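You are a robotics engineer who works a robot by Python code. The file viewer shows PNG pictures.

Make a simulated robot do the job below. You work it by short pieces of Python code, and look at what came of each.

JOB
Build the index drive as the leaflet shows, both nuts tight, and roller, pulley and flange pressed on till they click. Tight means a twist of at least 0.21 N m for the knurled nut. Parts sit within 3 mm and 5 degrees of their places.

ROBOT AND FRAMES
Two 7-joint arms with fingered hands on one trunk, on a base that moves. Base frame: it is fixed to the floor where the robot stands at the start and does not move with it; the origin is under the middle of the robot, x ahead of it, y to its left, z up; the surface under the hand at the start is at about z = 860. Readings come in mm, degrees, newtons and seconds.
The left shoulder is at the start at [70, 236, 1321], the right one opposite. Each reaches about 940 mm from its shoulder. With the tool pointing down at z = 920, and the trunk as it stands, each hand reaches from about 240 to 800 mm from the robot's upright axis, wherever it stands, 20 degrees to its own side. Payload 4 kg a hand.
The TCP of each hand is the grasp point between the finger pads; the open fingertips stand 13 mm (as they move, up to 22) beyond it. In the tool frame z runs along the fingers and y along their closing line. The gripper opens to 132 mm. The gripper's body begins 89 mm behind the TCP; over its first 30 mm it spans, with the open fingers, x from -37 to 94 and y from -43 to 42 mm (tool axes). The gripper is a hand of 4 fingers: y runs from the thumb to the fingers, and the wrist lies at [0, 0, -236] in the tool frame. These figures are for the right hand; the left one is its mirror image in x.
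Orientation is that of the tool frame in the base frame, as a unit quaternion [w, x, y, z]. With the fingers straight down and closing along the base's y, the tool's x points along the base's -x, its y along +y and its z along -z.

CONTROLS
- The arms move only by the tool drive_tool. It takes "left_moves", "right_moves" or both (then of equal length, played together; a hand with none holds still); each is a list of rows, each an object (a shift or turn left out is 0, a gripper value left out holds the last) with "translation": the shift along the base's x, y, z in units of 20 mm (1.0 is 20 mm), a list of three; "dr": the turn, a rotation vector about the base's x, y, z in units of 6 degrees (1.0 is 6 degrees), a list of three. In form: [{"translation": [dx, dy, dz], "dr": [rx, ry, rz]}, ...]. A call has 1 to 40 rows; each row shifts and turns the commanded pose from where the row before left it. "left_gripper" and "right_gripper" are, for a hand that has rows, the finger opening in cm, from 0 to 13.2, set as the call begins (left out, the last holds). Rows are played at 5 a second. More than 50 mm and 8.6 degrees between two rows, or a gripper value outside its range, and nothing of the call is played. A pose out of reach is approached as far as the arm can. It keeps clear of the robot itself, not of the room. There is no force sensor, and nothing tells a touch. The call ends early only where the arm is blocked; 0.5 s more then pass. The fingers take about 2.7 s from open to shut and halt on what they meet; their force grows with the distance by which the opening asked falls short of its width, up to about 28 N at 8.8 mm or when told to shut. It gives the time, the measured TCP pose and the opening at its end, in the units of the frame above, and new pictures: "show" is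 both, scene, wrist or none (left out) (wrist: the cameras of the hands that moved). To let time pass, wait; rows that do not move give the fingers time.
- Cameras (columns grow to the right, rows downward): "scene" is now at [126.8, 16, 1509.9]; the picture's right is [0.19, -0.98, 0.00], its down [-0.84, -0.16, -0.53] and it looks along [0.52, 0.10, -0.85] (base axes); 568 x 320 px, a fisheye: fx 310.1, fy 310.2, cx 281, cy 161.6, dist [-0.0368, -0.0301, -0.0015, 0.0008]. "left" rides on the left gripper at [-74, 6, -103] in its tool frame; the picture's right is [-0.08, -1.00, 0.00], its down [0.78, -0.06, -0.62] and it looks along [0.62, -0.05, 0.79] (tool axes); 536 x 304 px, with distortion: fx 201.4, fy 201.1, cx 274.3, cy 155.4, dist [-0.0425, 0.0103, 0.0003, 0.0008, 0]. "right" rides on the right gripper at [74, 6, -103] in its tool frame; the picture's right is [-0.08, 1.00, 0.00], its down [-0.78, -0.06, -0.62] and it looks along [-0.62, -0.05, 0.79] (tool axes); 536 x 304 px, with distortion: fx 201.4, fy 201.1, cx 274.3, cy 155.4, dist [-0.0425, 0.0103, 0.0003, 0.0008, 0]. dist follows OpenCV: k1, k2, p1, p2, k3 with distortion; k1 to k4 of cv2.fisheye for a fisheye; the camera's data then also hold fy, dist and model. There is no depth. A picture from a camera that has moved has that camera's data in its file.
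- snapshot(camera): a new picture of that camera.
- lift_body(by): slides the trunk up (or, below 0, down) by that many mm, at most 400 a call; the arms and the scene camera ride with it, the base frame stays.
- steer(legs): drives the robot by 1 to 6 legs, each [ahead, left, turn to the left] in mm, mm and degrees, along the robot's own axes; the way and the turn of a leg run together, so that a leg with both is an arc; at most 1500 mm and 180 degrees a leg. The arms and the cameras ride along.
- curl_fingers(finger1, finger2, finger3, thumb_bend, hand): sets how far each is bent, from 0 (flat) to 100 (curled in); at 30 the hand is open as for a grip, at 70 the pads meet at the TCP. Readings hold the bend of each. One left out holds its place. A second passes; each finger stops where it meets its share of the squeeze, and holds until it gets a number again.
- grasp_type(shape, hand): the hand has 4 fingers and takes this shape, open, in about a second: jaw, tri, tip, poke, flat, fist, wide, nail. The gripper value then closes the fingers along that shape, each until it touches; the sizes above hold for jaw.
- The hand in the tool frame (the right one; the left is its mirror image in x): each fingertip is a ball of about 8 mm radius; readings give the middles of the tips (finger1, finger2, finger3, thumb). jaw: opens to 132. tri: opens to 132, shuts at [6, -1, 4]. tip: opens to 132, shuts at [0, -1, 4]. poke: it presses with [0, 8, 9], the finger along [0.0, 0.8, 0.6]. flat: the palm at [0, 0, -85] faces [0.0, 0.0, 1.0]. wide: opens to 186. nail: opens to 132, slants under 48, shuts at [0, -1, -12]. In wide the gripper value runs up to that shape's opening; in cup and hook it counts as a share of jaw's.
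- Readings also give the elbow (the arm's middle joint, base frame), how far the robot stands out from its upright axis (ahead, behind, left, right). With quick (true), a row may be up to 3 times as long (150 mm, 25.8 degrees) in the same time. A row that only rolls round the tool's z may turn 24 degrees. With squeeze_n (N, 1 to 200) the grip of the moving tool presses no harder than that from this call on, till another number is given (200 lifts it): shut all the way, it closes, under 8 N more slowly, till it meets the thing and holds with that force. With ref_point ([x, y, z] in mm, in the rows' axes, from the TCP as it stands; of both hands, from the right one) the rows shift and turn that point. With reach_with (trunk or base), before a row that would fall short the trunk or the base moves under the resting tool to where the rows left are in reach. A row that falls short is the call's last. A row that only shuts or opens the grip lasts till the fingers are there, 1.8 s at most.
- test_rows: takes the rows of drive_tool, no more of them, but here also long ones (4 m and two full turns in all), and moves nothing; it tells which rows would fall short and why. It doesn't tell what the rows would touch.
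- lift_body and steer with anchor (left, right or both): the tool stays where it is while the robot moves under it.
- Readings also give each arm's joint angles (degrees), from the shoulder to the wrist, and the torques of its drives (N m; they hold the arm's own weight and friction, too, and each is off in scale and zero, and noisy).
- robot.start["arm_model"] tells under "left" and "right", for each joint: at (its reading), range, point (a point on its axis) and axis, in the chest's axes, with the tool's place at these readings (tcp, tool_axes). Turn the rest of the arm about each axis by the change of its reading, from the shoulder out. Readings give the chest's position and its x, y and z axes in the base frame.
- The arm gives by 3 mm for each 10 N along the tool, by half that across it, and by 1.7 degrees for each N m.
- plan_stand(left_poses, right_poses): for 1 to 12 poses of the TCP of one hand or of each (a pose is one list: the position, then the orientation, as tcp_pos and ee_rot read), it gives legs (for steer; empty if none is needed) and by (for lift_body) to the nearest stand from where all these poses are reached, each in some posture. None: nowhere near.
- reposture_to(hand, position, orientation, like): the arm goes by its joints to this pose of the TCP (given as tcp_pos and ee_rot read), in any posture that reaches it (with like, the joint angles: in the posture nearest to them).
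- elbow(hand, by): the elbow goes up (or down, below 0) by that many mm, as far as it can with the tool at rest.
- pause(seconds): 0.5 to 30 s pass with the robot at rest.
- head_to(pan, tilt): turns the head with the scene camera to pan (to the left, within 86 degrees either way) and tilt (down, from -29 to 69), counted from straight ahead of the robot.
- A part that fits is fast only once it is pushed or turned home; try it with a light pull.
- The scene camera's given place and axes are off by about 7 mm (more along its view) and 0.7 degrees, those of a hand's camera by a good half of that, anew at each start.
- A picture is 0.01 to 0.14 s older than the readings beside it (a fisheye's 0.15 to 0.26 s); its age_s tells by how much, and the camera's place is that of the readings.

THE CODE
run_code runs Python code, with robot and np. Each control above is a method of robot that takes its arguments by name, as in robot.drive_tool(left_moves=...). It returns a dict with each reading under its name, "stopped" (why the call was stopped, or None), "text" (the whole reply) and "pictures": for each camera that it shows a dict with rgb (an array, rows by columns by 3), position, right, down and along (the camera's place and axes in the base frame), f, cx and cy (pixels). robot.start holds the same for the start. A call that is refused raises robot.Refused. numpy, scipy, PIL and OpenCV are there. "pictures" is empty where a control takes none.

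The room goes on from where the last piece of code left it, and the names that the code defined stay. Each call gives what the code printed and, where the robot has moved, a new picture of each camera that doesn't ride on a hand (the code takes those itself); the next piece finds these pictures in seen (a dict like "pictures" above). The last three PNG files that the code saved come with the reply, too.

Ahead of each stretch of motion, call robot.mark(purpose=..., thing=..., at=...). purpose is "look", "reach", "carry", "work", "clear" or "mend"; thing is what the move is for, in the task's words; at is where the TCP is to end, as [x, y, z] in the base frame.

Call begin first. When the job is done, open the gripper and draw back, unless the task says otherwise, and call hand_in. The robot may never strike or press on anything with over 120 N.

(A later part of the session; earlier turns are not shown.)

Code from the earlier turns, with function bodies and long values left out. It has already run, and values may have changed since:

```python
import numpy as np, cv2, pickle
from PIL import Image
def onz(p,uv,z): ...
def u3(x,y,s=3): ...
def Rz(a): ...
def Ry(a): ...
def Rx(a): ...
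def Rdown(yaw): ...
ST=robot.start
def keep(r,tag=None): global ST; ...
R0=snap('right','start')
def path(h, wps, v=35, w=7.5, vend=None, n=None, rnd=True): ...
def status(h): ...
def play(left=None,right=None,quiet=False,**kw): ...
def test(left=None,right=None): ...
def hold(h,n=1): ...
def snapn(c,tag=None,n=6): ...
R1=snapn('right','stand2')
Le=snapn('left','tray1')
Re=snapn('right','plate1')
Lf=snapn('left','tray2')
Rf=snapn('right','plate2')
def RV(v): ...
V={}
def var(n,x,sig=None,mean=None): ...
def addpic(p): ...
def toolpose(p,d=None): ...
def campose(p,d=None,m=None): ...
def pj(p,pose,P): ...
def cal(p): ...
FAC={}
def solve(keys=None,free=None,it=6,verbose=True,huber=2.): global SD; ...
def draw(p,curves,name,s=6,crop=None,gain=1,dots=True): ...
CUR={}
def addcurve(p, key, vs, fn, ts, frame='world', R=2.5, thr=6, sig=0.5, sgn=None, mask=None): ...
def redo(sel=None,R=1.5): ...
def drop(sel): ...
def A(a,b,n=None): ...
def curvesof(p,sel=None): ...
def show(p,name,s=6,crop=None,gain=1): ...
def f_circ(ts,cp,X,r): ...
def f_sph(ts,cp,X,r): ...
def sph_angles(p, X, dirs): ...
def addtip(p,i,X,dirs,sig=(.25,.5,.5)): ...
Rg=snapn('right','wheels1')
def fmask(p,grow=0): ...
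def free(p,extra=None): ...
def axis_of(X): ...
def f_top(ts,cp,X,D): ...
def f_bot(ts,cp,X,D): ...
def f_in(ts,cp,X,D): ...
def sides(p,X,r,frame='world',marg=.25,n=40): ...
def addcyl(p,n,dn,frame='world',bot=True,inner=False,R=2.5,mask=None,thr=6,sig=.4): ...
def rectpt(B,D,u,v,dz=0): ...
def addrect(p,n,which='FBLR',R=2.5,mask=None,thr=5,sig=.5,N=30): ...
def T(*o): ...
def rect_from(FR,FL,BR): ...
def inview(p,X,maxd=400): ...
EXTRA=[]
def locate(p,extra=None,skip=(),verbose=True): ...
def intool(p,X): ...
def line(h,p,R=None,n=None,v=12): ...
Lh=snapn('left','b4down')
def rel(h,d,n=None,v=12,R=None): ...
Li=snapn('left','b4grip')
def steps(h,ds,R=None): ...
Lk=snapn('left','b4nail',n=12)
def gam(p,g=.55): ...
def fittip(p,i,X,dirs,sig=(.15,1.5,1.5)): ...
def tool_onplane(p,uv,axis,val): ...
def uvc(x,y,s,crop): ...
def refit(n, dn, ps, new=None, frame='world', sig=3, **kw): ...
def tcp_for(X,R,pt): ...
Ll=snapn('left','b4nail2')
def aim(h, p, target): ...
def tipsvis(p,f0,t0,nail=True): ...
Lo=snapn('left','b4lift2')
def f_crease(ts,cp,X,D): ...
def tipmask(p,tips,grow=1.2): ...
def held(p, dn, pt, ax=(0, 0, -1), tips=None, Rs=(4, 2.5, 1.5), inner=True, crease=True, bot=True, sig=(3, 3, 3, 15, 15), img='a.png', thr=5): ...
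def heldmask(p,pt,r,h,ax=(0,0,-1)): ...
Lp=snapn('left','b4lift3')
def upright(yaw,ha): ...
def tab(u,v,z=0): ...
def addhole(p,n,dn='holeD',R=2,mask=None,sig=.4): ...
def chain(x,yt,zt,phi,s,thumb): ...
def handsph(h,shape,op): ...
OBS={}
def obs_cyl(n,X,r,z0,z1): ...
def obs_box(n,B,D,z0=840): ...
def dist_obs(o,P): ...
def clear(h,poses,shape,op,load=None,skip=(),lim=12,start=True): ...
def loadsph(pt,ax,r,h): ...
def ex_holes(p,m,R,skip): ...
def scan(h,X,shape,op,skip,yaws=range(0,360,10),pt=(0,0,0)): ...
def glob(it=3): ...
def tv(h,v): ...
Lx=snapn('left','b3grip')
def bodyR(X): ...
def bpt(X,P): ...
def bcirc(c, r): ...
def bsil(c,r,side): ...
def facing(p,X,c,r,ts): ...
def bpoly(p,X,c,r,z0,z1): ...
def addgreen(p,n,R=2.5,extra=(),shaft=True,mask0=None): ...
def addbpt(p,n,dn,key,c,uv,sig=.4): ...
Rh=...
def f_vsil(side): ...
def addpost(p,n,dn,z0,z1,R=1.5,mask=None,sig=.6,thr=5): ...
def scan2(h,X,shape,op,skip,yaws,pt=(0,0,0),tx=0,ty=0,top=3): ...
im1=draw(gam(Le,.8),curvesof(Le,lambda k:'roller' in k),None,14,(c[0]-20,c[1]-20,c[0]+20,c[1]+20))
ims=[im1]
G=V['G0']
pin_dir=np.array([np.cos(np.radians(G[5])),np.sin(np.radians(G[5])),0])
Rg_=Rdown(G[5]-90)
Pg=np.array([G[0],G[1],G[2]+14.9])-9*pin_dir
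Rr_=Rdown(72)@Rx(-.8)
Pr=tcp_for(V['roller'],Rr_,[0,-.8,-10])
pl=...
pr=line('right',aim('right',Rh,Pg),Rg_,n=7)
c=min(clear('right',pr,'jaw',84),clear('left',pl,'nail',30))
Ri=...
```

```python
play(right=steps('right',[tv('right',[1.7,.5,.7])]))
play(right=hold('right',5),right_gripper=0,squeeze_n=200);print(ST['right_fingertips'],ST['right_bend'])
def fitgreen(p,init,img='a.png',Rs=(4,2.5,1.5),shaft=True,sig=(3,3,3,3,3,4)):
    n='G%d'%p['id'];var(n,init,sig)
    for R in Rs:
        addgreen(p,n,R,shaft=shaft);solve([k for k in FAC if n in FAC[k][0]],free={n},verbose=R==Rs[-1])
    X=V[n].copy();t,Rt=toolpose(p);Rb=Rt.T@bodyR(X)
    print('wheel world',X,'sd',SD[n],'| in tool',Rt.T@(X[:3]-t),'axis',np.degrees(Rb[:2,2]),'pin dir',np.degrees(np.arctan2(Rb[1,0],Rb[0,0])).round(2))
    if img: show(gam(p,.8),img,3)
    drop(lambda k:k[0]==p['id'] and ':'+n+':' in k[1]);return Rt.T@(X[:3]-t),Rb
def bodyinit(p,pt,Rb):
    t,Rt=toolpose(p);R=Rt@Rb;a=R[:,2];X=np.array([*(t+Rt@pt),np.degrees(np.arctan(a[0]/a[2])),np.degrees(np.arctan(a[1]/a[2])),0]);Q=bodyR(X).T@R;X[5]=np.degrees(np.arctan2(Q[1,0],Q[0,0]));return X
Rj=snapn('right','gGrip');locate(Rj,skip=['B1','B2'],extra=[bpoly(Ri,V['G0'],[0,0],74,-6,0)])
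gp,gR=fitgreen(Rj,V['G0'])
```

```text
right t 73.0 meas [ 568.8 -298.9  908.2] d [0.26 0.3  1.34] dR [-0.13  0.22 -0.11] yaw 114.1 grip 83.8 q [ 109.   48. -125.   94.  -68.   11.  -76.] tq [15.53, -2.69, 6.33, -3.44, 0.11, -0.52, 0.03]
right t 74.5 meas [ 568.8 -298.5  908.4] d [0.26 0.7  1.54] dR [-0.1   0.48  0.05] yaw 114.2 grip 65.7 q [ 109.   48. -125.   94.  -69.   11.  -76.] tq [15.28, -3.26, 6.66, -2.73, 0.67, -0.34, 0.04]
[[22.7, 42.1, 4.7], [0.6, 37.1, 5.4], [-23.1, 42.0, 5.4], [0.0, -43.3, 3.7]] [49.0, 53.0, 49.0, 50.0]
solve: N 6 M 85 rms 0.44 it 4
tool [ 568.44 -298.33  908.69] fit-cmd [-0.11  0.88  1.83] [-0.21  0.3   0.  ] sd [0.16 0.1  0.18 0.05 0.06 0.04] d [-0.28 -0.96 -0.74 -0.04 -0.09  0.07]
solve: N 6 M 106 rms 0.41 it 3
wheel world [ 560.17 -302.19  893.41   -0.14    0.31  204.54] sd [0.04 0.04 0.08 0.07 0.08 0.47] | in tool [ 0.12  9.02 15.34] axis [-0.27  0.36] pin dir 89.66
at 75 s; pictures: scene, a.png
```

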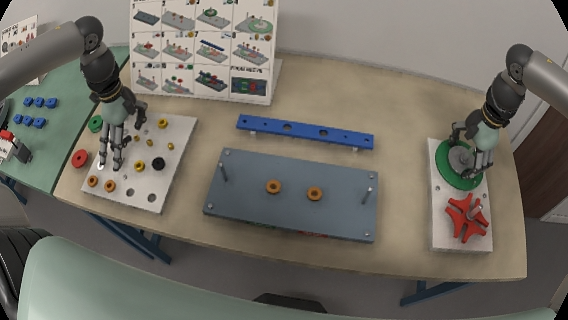

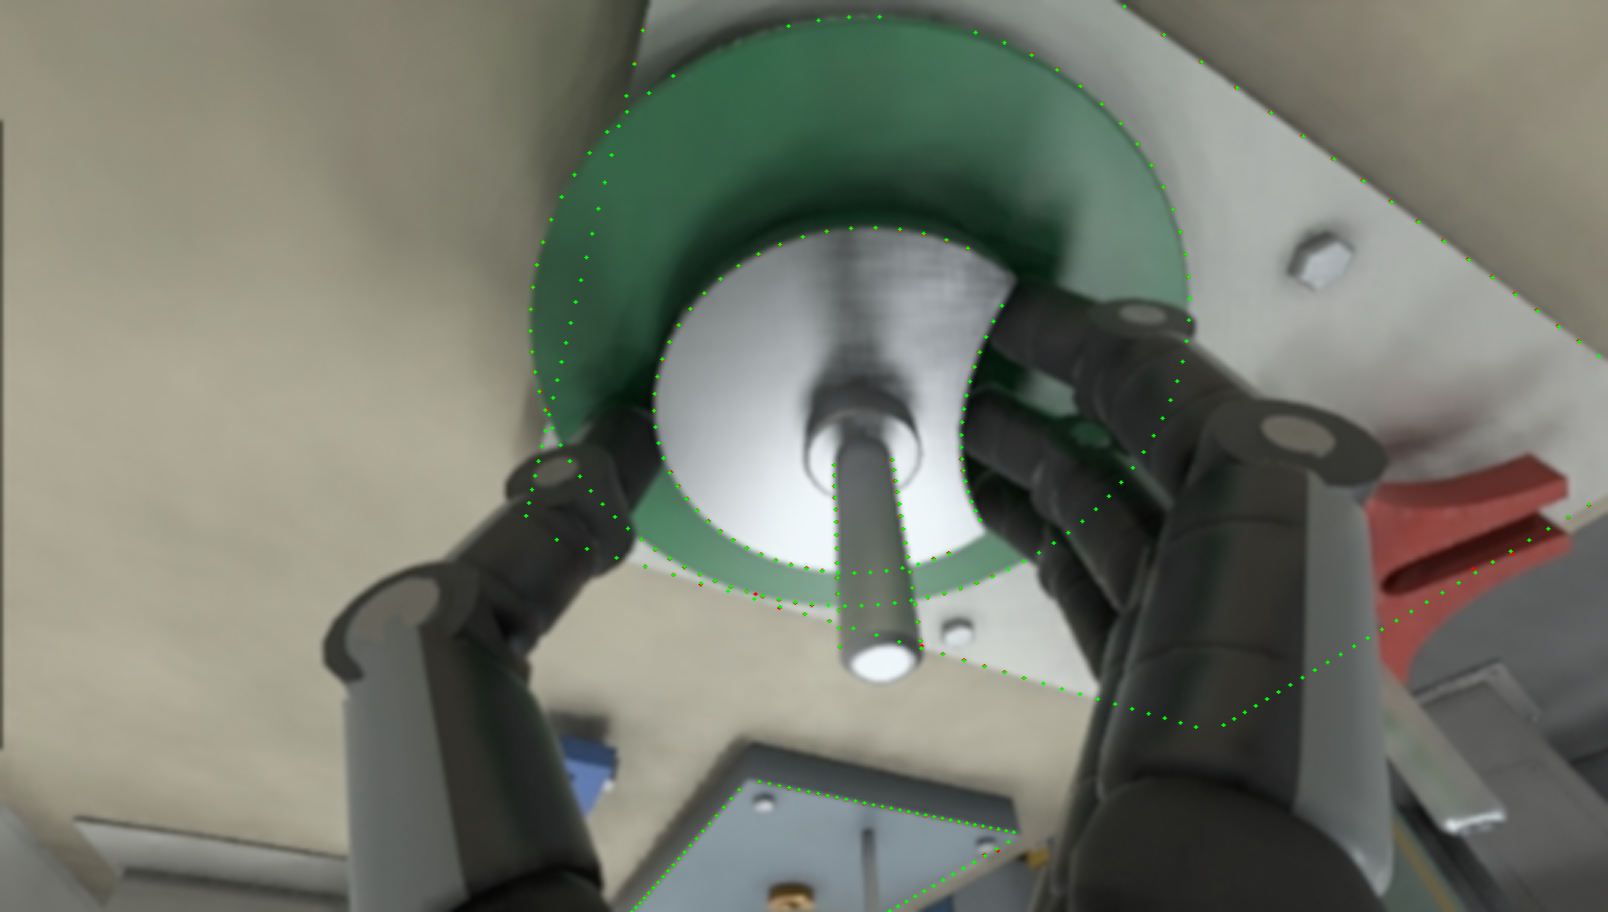

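```python
robot.mark(purpose='carry',thing='crank wheel to the left bush',at=[470,132,912])
play(right=steps('right',[2,4,6]));print(ST['right_fingertips'])
def wheelpic(tag,img='a.png',skip=('B1','B2')):
    global gp,gR
    p=snapn('right',tag);addpic(p);X=bodyinit(p,gp,gR);locate(p,skip=skip,extra=[bpoly(p,X,[0,0],74,-6,0),bpoly(p,X,[0,0],7,0,68)])
    gp,gR=fitgreen(p,bodyinit(p,gp,gR),img);return p
Rk=wheelpic('gLift1',None)
r=robot.pause(seconds=0.8);keep(r);status('right')
Rl=wheelpic('gLift2')
```

```text
right t 76.2 meas [ 567.9 -298.4  918.5] d [-0.64  0.8  -0.36] dR [ 0.1  -0.06 -0.11] yaw 114.1 grip 61.1 q [ 110.   49. -124.   96.  -70.   11.  -76.] tq [19.59, -2.96, 9.73, -3.23, 0.27, -0.45, 0.04]
[[23.0, 39.9, 4.9], [-0.2, 35.2, 4.5], [-22.3, 41.1, 5.4], [-0.7, -40.2, 2.8]]
solve: N 6 M 87 rms 0.43 it 4
tool [ 567.89 -298.5   918.29] fit-cmd [-0.65  0.7  -0.57] [-0.05 -0.11 -0.01] sd [0.17 0.11 0.23 0.05 0.07 0.04] d [-0.62 -0.08 -0.52 -0.09 -0.05  0.06]
solve: N 6 M 100 rms 0.42 it 6
wheel world [ 559.84 -302.4   902.71   -0.97   -0.03 -155.47] sd [0.04 0.04 0.08 0.07 0.08 4.  ] | in tool [ 0.23  8.97 15.57] axis [-0.29  0.81] pin dir 89.65
right t 77.0 meas [ 567.9 -298.5  918.5] d [-0.64  0.7  -0.36] dR [ 0.1  -0.06 -0.11] yaw 114.1 grip 61.1 q [ 110.   49. -124.   96.  -70.   11.  -76.] tq [20.15, -3.1, 9.49, -3.52, 0.13, -0.32, 0.05]
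solve: N 6 M 86 rms 0.41 it 4
tool [ 567.88 -298.63  918.19] fit-cmd [-0.66  0.57 -0.66] [-0.03 -0.11 -0.01] sd [0.17 0.11 0.23 0.05 0.07 0.04] d [-0.63 -0.12 -0.63 -0.07 -0.06  0.06]
solve: N 6 M 100 rms 0.43 it 6
wheel world [ 559.83 -302.52  902.61   -0.97   -0.05 -155.45] sd [0.04 0.04 0.08 0.07 0.08 4.  ] | in tool [ 0.23  8.96 15.57] axis [-0.29  0.82] pin dir 89.63
at 77 s; pictures: scene, a.png
```

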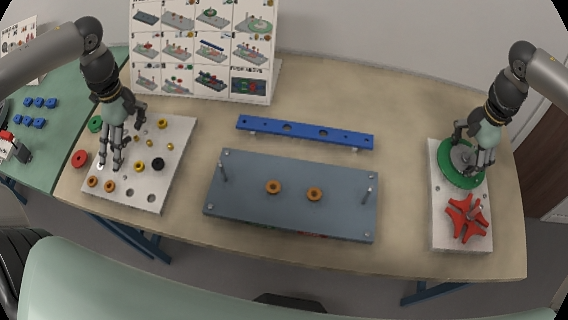

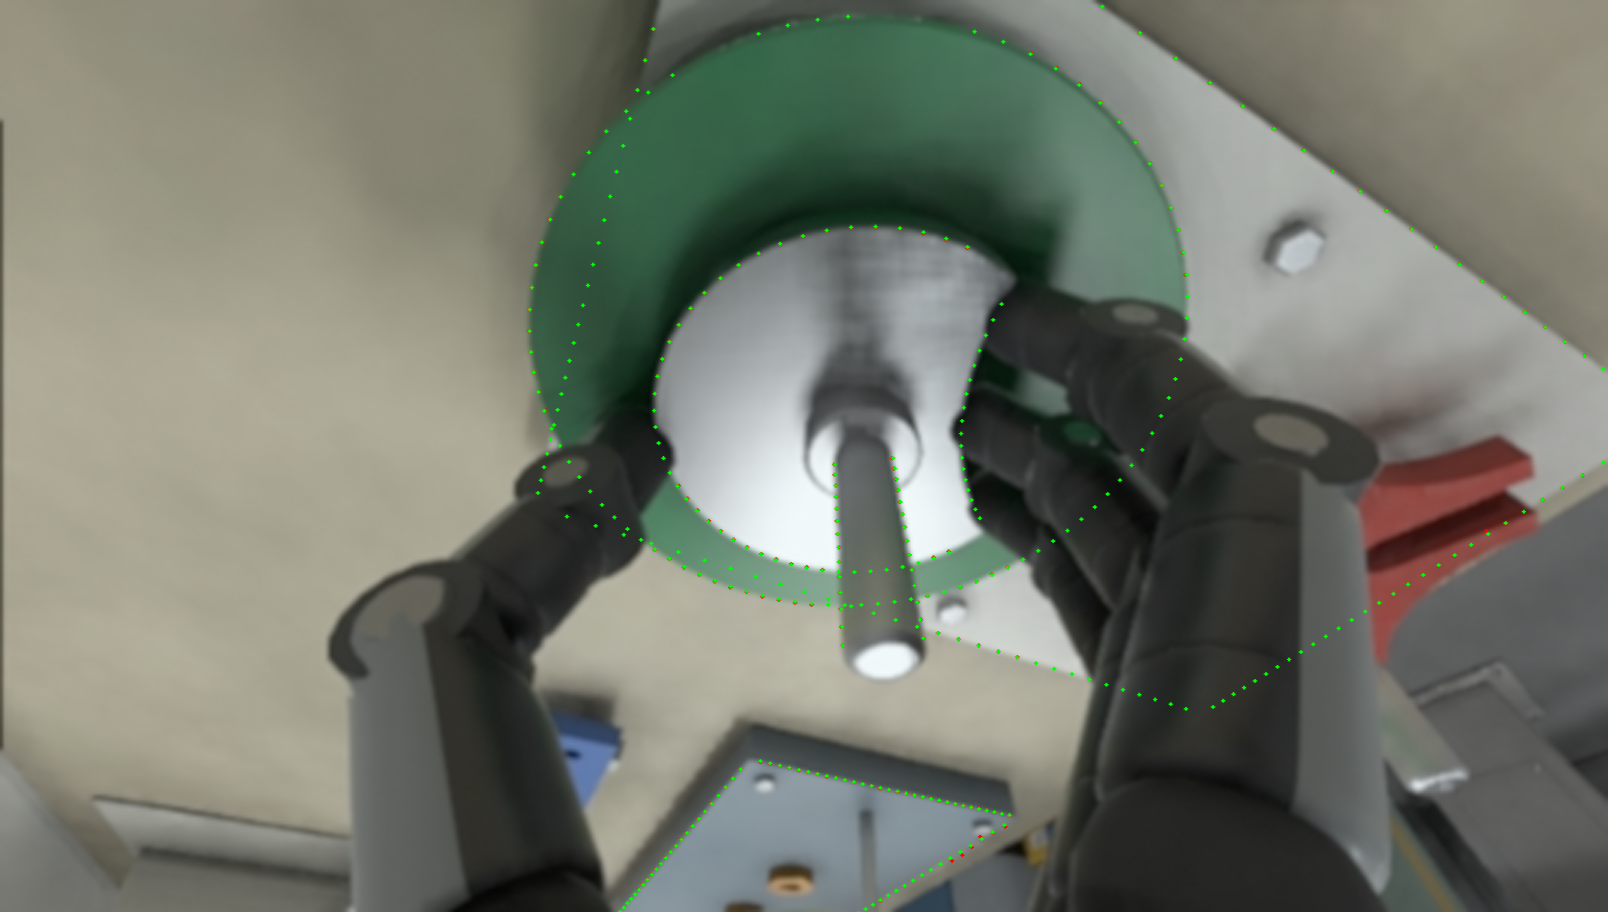

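```python
def bodytool(X,yaw,pt,Rb):
    R=Rz(yaw)@Rb.T;return np.array(X,float)-R@pt,R
TY=V['plate'][3]+90
wl=[]
for a in np.arange(0,360,20): wl.append([*(gp+gR@[68*np.cos(np.radians(a)),68*np.sin(np.radians(a)),-3]),4.5])
wl=np.array(wl+[[*(gp+gR@[0,0,-28]),6]])
B=V['B1']
w=[bodytool([559.9,-302.4,935],204.5,gp,gR),bodytool([558,-280,952],198,gp,gR),bodytool([550,-120,952],152,gp,gR),bodytool([540,30,950],110,gp,gR),bodytool([B[0]+6,B[1]-8,945],TY+2,gp,gR),bodytool([B[0],B[1],934],TY,gp,gR)]
pr=path('right',w,v=27,w=7);print(len(pr))
for n in('gshaft','gdisc'): OBS.pop(n)
c=clear('right',pr,'jaw',62,wl,skip=['board'])
if test(right=pr) and c>5:
    play(right=pr)
    Rm=wheelpic('gHoverB1',skip=['B1','board','tray'])
```

```text
22
clearance {'table': (np.float64(9.8), 0, [0.0, 9.0, 44.0])}
every row is in reach
right t 82.4 meas [470.7 130.7 949. ] d [ 0.32 -1.52 -0.44] dR [ 0.12  0.1  -0.15] yaw -6.4 grip 61.2 q [ 107.   -0. -107.  105.  -68.   12.  106.] tq [18.71, 4.18, 9.95, -3.37, 0.43, -0.45, 0.05]
solve: N 6 M 58 rms 0.25 it 3
tool [470.81 131.95 949.14] fit-cmd [ 0.43 -0.27 -0.3 ] [ 0.21  0.08 -0.03] sd [0.2  0.18 0.1  0.05 0.07 0.07] d [ 0.06  0.13 -0.48  0.05 -0.01  0.06]
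solve: N 6 M 82 rms 0.51 it 6
wheel world [471.37 140.97 933.38  -0.57   0.25  87.98] sd [0.36 0.05 0.53 0.13 0.08 3.41] | in tool [ 0.48  8.75 15.92] axis [0.41 1.2 ] pin dir 85.71
at 82 s; pictures: scene, a.png
```

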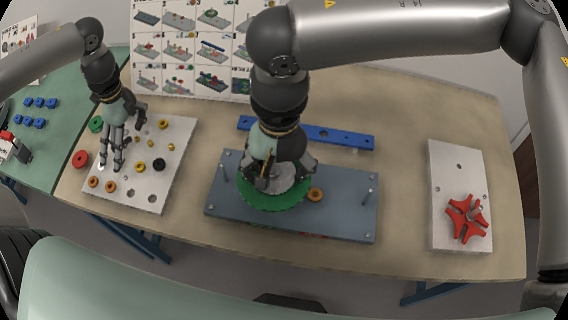

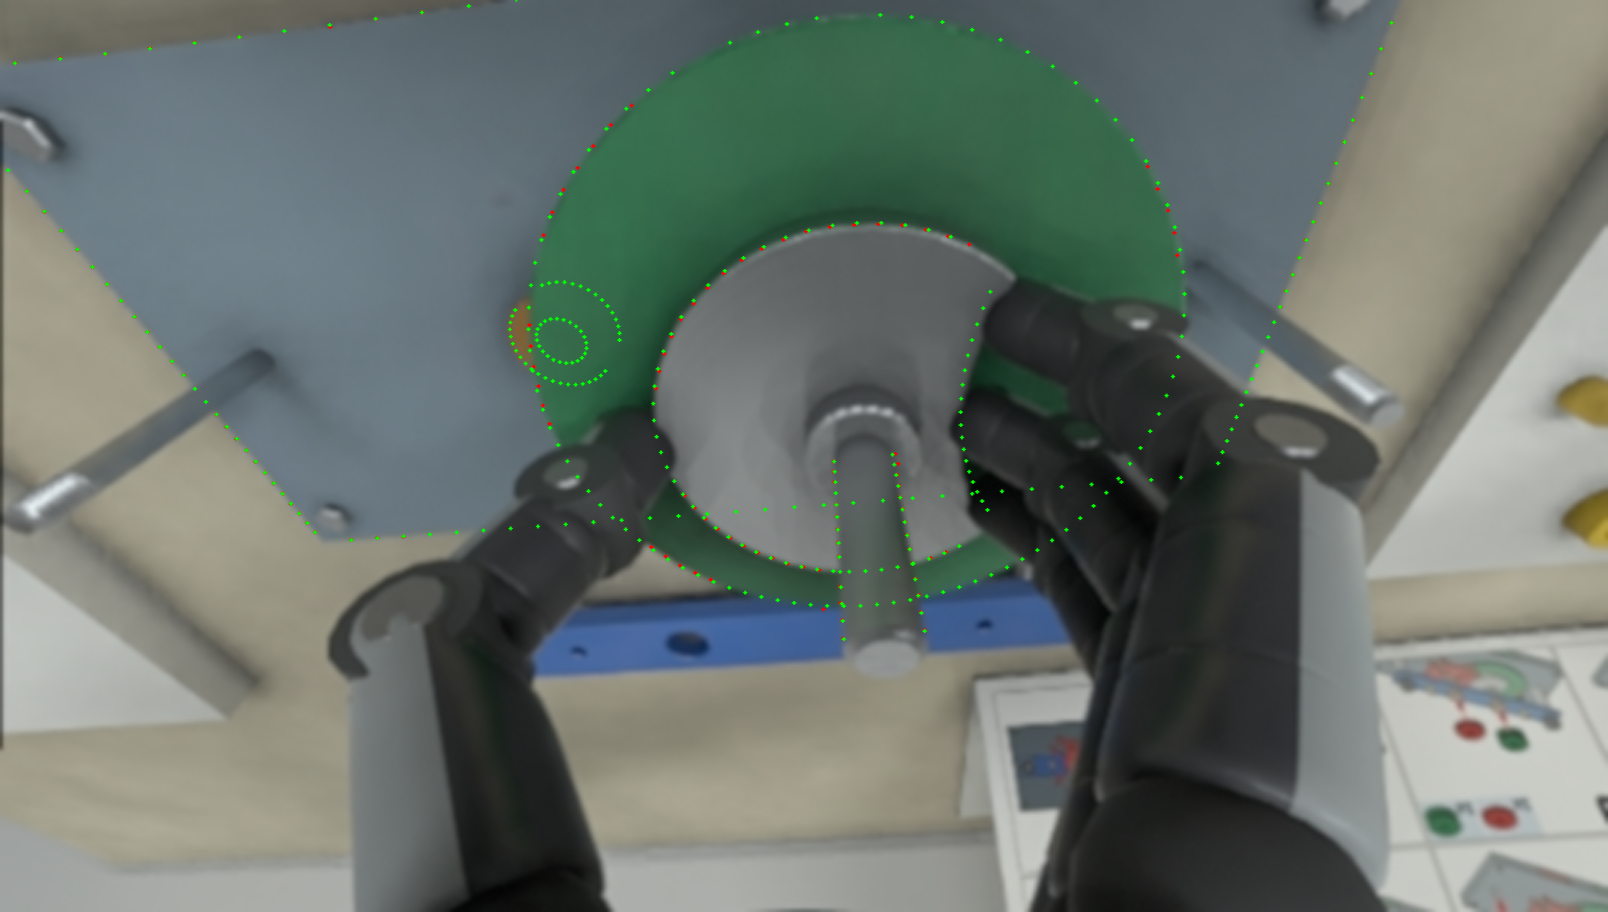

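```python
POSTS={'sL':('studD',884,935),'sR':('studD',884,935)}
def ex_posts(p,m,R,skip):
    for n,(dn,z0,z1) in POSTS.items():
        if n not in skip and inview(p,[*V[n][:2],(z0+z1)/2],330): addpost(p,n,dn,z0,z1,R=min(R,2),mask=m)
EXTRA.append(ex_posts)
_addgreen=addgreen
def addgreen(p,n,R=2.5,extra=(),shaft=True,mask0=None):
    _addgreen(p,n,R,extra,shaft,mask0)
    for key in(':dt',':db'):
        c=CUR.get((p['id'],'c:'+n+key))
        if c: c=dict(c);c['sgn']=[1,.1,1.];c['thr']=4;addcurve(R=R,**c)
    X=V[n];ts=A(0,360,90);fc=facing(p,X,[0,0],V['GD'][0],ts);c=dict(CUR[(p['id'],'c:'+n+':dt')]);c['ts']=ts[(fc<-.03)|(np.linalg.norm((bodyR(X).T@(campose(p)[0]-X[:3]))[:2]-71.8*np.c_[np.cos(ts),np.sin(ts)],axis=1)<12)];addcurve(R=R,**c)
X=bodyinit(Rm,gp,gR);drop(lambda k:k[0]==Rm['id']);locate(Rm,skip=['B1','B2','board'],extra=[bpoly(Rm,X,[0,0],74,-6,0),bpoly(Rm,X,[0,0],7,0,68)])
X[5]=TY
for p_,n_,xy in[(Rl,'Gx',(886,661)),(Rm,'Gy',(888,657))]:
    var(n_,bodyinit(p_,gp,gR),(3,3,3,3,3,.5));addbpt(p_,n_,'GD','top',lambda D:[0,0,D[6]],u3(*xy),.5)
    for R in(2.5,1.5): addgreen(p_,n_,R);solve([k for k in FAC if n_ in FAC[k][0]],free={n_})
    t_,R_=toolpose(p_);Xw=V[n_];print(Xw,SD[n_],R_.T@(Xw[:3]-t_),np.degrees((R_.T@bodyR(Xw))[:2,2]),'shaft end',bpt(Xw,[0,0,-30])[0])
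print(V['B1']);show(gam(Rm,.8),'a.png',5,(130,0,480,240))
gR0=gR.copy();gp=R_.T@(Xw[:3]-t_);Xw=Xw.copy();Xw[5]=TY+.1;gR=R_.T@bodyR(Xw)
drop(lambda k:':Gx:' in k[1] or ':Gy:' in k[1]);[FAC.pop(k) for k in list(FAC) if k[2] in('Gxtop','Gytop')];
```

```text
solve: N 6 M 115 rms 0.31 it 3
tool [471.27 132.   949.06] fit-cmd [ 0.89 -0.22 -0.37] [ 0.18  0.15 -0.14] sd [0.09 0.18 0.08 0.04 0.05 0.03] d [ 0.52  0.19 -0.56  0.02  0.06 -0.04]
solve: N 6 M 108 rms 0.55 it 5
solve: N 6 M 106 rms 0.49 it 4
[ 559.84 -302.53  902.61   -1.01   -0.06 -151.52] [0.04 0.04 0.08 0.07 0.08 0.5 ] [ 0.24  8.96 15.56] [-0.29  0.85] shaft end [ 560.36 -302.5   872.62]
solve: N 6 M 100 rms 0.68 it 6
solve: N 6 M 97 rms 0.60 it 4
[472.08 141.03 933.04  -0.43   0.27  87.88] [0.04 0.04 0.09 0.11 0.07 0.5 ] [ 0.24  8.79 16.18] [0.34 1.2 ] shaft end [472.3  140.89 903.04]
[471.23 141.37 887.29]
at 82 s; pictures: a.png
```

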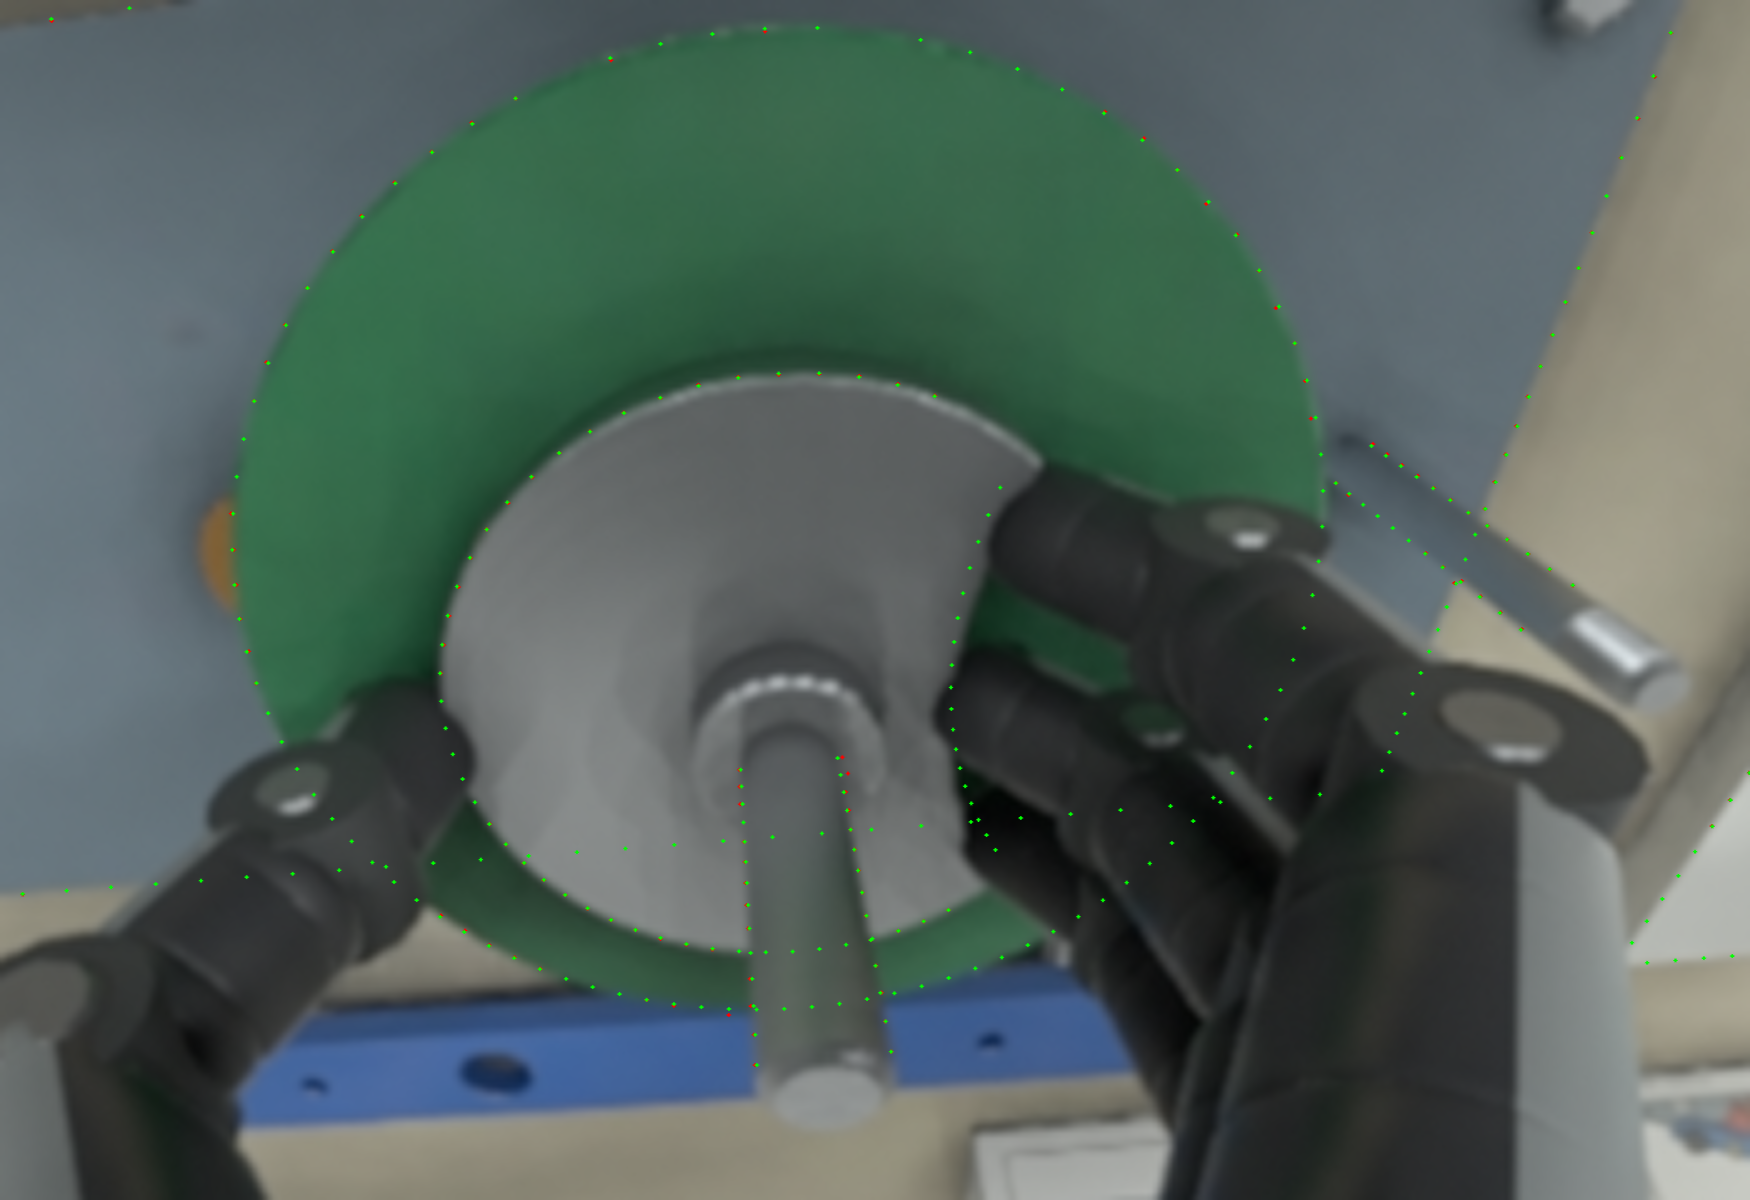

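```python
def wheelpic(tag,img=None,skip=('B1','B2','board','tray')):
    global gp,gR
    p=snapn('right',tag);addpic(p);X=bodyinit(p,gp,gR);locate(p,skip=skip,extra=[bpoly(p,X,[0,0],74,-6,0),bpoly(p,X,[0,0],7,0,68)])
    gp,gR=fitgreen(p,bodyinit(p,gp,gR),img,Rs=(2.5,1.5),sig=(3,3,3,3,3,.05));print('shaft end',bpt(V['G%d'%p['id']],[0,0,-28])[0]);return p
def body_to(h,p,X,yaw,pt,Rb):
    P,R=bodytool(X,yaw,pt,Rb);t,Rt=toolpose(p);return aim(h,p,P),(p['cmd'][1]@Rt.T)@R
play(right=[body_to('right',Rm,[B[0],B[1],z],TY,gp,gR) for z in(928,923,919,916,913,911)])
Rn=wheelpic('gIn1');print(B)
```

```text
right t 84.1 meas [469.3 130.8 926.6] d [-0.34 -1.69 -0.76] dR [-0.11  0.24 -0.04] yaw -6.4 grip 61.2 q [ 105.   -1. -109.  104.  -67.   10.  106.] tq [17.67, 3.13, 9.16, -2.76, -0.01, -0.06, 0.12]
solve: N 6 M 84 rms 0.36 it 3
tool [469.59 132.08 926.99] fit-cmd [-0.05 -0.41 -0.38] [-0.16  0.26 -0.02] sd [0.11 0.23 0.11 0.06 0.07 0.05] d [ 0.61 -0.15 -0.32 -0.05  0.03  0.01]
solve: N 6 M 92 rms 0.58 it 5
wheel world [470.34 141.13 910.89  -0.29   0.27  84.21] sd [0.05 0.05 0.1  0.1  0.08 0.05] | in tool [ 0.15  8.84 16.23] axis [0.73 1.09] pin dir 89.4
shaft end [470.48 140.99 882.89]
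[471.23 141.37 887.29]
at 84 s; pictures: scene
```

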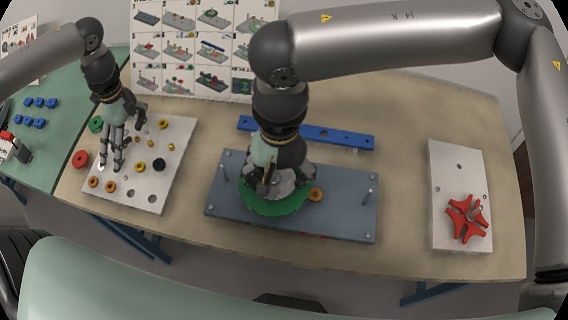

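```python
play(right=[body_to('right',Rn,[471.0,141.5,z],TY,gp,gR) for z in(908.5,906,903.5)])
Ro=wheelpic('gIn2')
if abs(toolpose(Ro)[0][2]-Ro['cmd'][0][2]+.38)<1.0:
    play(right=[body_to('right',Ro,[470.9,141.7,z],TY,gp,gR) for z in(900.5,898,896,895)])
    Rp_=wheelpic('gIn3','a.png')
```

```text
right t 84.9 meas [470.1 131.4 920.5] d [-0.26 -1.38  0.57] dR [-0.04 -0.07  0.07] yaw -6.4 grip 61.2 q [ 104.   -1. -109.  104.  -66.    9.  105.] tq [18.62, 2.95, 9.36, -3.2, 0.1, -0.47, 0.03]
solve: N 6 M 80 rms 0.43 it 3
tool [470.56 131.74 919.28] fit-cmd [ 0.2  -1.04 -0.65] [-0.07  0.06  0.1 ] sd [0.11 0.23 0.11 0.06 0.07 0.05] d [ 0.27 -0.05 -0.62 -0.01  0.07 -0.01]
solve: N 6 M 76 rms 0.50 it 6
wheel world [471.08 140.88 903.34   0.37  -0.05  84.21] sd [0.07 0.06 0.13 0.11 0.09 0.05] | in tool [ 0.36  8.8  16.14] axis [0.16 1.2 ] pin dir 89.4
shaft end [470.9  140.9  875.34]
right t 85.9 meas [469.5 133.3 913.8] d [-0.56 -0.32  2.2 ] dR [-0.02 -0.16 -0.17] yaw -6.8 grip 61.0 q [ 103.   -1. -110.  104.  -66.    8.  106.] tq [15.64, 1.81, 7.39, -3.0, 0.57, -0.68, 0.04]
solve: N 6 M 80 rms 0.38 it 3
tool [470.63 132.72 913.68] fit-cmd [ 0.57 -0.9   2.08] [-0.03 -0.02 -0.26] sd [0.11 0.23 0.11 0.06 0.07 0.05] d [ 0.57 -0.57 -1.02 -0.01  0.09 -0.02]
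solve: N 6 M 72 rms 0.49 it 6
wheel world [471.33 141.79 898.04  -0.04  -0.08  83.74] sd [0.09 0.06 0.15 0.12 0.09 0.05] | in tool [ 0.36  8.75 15.83] axis [0.12 1.15] pin dir 89.41
shaft end [471.35 141.83 870.04]
at 86 s; pictures: scene, a.png
```

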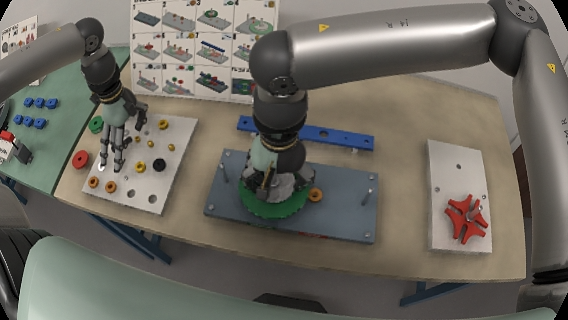

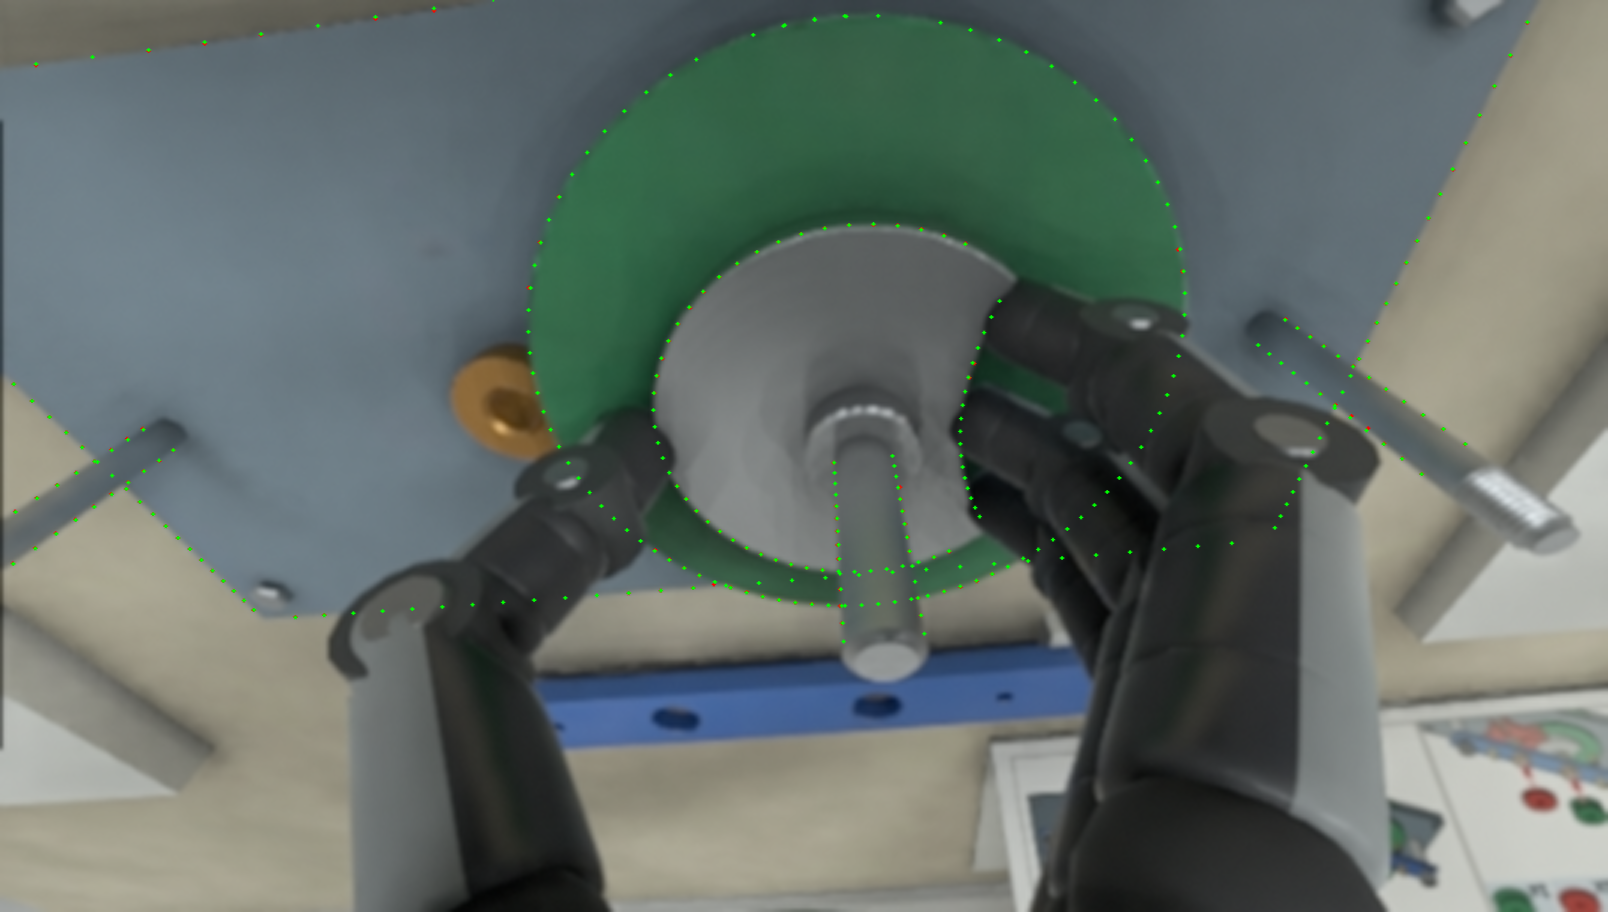

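```python
# SD_: arc centre distance, arc r, slot half width, slot end centre, tip radius, thickness, shaft top, hub r, hub top, shaft r
var('StD',[84.85,44,7.5,24.9,62,10,56.5,12,4,5.85],[.05,2,1.5,3,3,2,3,2,3,.1])
a1=onz(cal(Rg),u3(783,74),904.5);a2=onz(cal(Rg),u3(983,213),904.5);c0=V['redTop']
print(np.degrees(np.arctan2(*(a1-c0)[1::-1])),np.degrees(np.arctan2(*(a2-c0)[1::-1])),np.linalg.norm((a1-c0)[:2]),np.linalg.norm((a2-c0)[:2]))
def st_arc(k):
    return lambda ts,cp,X,D: bpt(X,np.c_[D[0]-D[1]*np.cos(ts),D[1]*np.sin(ts),0*ts]@Rz(90*k).T)
def st_slot(k,s):
    return lambda ts,cp,X,D: bpt(X,np.c_[ts,s*D[2]+0*ts,0*ts]@Rz(90*k+45).T)
def st_end(k):
    return lambda ts,cp,X,D: bpt(X,np.c_[D[3]-D[2]*np.cos(ts),D[2]*np.sin(ts),0*ts]@Rz(90*k+45).T)
def st_tip(k,s):
    return lambda ts,cp,X,D: bpt(X,np.c_[np.sqrt(D[4]**2-ts**2),s*ts,0*ts]@Rz(90*k+45).T)
def lower(fn): 
    return lambda ts,cp,X,D: fn(ts,cp,X,D)-axis_of(X)*D[5]
def addstar(p,n,R=2.5,extra=(),shaft=True):
    X=V[n];D=V['StD'];cp=campose(p)[0];sh=[bpoly(p,X,[0,0],7.5,0,D[6]),bpoly(p,X,[0,0],D[7]+1,0,D[8])];m=free(p,list(extra)+sh);Rb=bodyR(X)
    for k in range(4):
        for key,fn,ts,nf in[('a%d'%k,st_arc(k),A(-37,37,15),lambda t:np.c_[np.cos(t),-np.sin(t),0*t]@Rz(90*k).T)]+[('s%d%d'%(k,s),st_slot(k,s),np.linspace(28,58,8),(lambda s:lambda t:np.c_[0*t,-s+0*t,0*t]@Rz(90*k+45).T)(s)) for s in(1,-1)]+[('e%d'%k,st_end(k),A(-60,60,6),lambda t:np.c_[np.cos(t),-np.sin(t),0*t]@Rz(90*k+45).T)]+[('t%d%d'%(k,s),st_tip(k,s),np.linspace(9.2,12.2,2),lambda t:np.c_[1+0*t,0*t,0*t]@Rz(90*k+45).T) for s in(1,-1)]:
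            P=fn(ts,cp,X,D);N=nf(ts)@Rb.T;v=cp-P;c=(N*v).sum(1)/np.linalg.norm(v,axis=1)
            for suf,f_,sel in[('',fn,c<0),('b',lower(fn),(c>.15)&(key[0]=='a'))]:
                kk='l:'+n+':'+key+suf
                if sel.sum()>=2:
                    uv=pj(p,campose(p),f_(ts[sel],cp,X,D));t=pj(p,campose(p),f_(ts[sel]+1e-3,cp,X,D))-uv;nr=np.c_[t[:,1],-t[:,0]];o=pj(p,campose(p),f_(ts[sel],cp,X,D)+N[sel]*.1)-uv
                    sg=np.sign((nr*o).sum());addcurve(p,kk,[n,'StD'],f_,ts[sel],R=R,mask=m,sig=.45 if not suf else .8,sgn=sg*np.array([-.5,1,1]),thr=5)
                else: drop(lambda q:q==(p['id'],kk))
    if shaft:
        m=free(p,list(extra))
        for s in(1,-1): addcurve(p,'l:'+n+':sh%d'%s,[n,'StD'],bsil(lambda D:[0,0,0],lambda D:D[9],s),np.linspace(D[8]+6,D[6]-3,12),R=min(R,1.5),mask=m,sig=.7,thr=4)
var('St0',[c0[0],c0[1],904.5,0,0,np.degrees(np.arctan2(*(a2-c0)[1::-1]))-45],[3,3,3,1.5,1.5,5])
for p,xy in[(Rg,(1016,28)),(Rf,(333,127)),(R0,(177,92))]: addbpt(p,'St0','StD','top',lambda D:[0,0,D[6]],u3(*xy),.5)
for R in(5,3,1.5):
    for p in(R0,R1,Re,Rf,Rg): addstar(p,'St0',R)
    solve([k for k in FAC if 'St0' in FAC[k][0]],free={'St0','StD'})
print(V['St0'],SD['St0'],V['StD'],SD['StD'])
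show(Rg,'a.png',8,(240,0,410,90));show(Re,'b.png',9,(0,15,100,135));show(Rf,'c.png',9,(70,0,215,95))
```

```text
-31.12635448879117 58.08770289840175 59.84355763737406 58.8655786893347
solve: N 16 M 329 rms 0.58 it 6
solve: N 16 M 329 rms 0.53 it 6
solve: N 16 M 315 rms 0.40 it 5
[ 416.19 -287.09  905.2    -0.02    0.06   13.99] [0.06 0.08 0.18 0.12 0.13 0.08] [84.85 43.55  7.51 24.96 60.42  8.68 54.57 12.    4.    5.92] [0.05 0.12 0.1  0.25 0.16 0.36 0.55 2.   3.   0.06]
at 86 s; pictures: a.png, b.png, c.png
```

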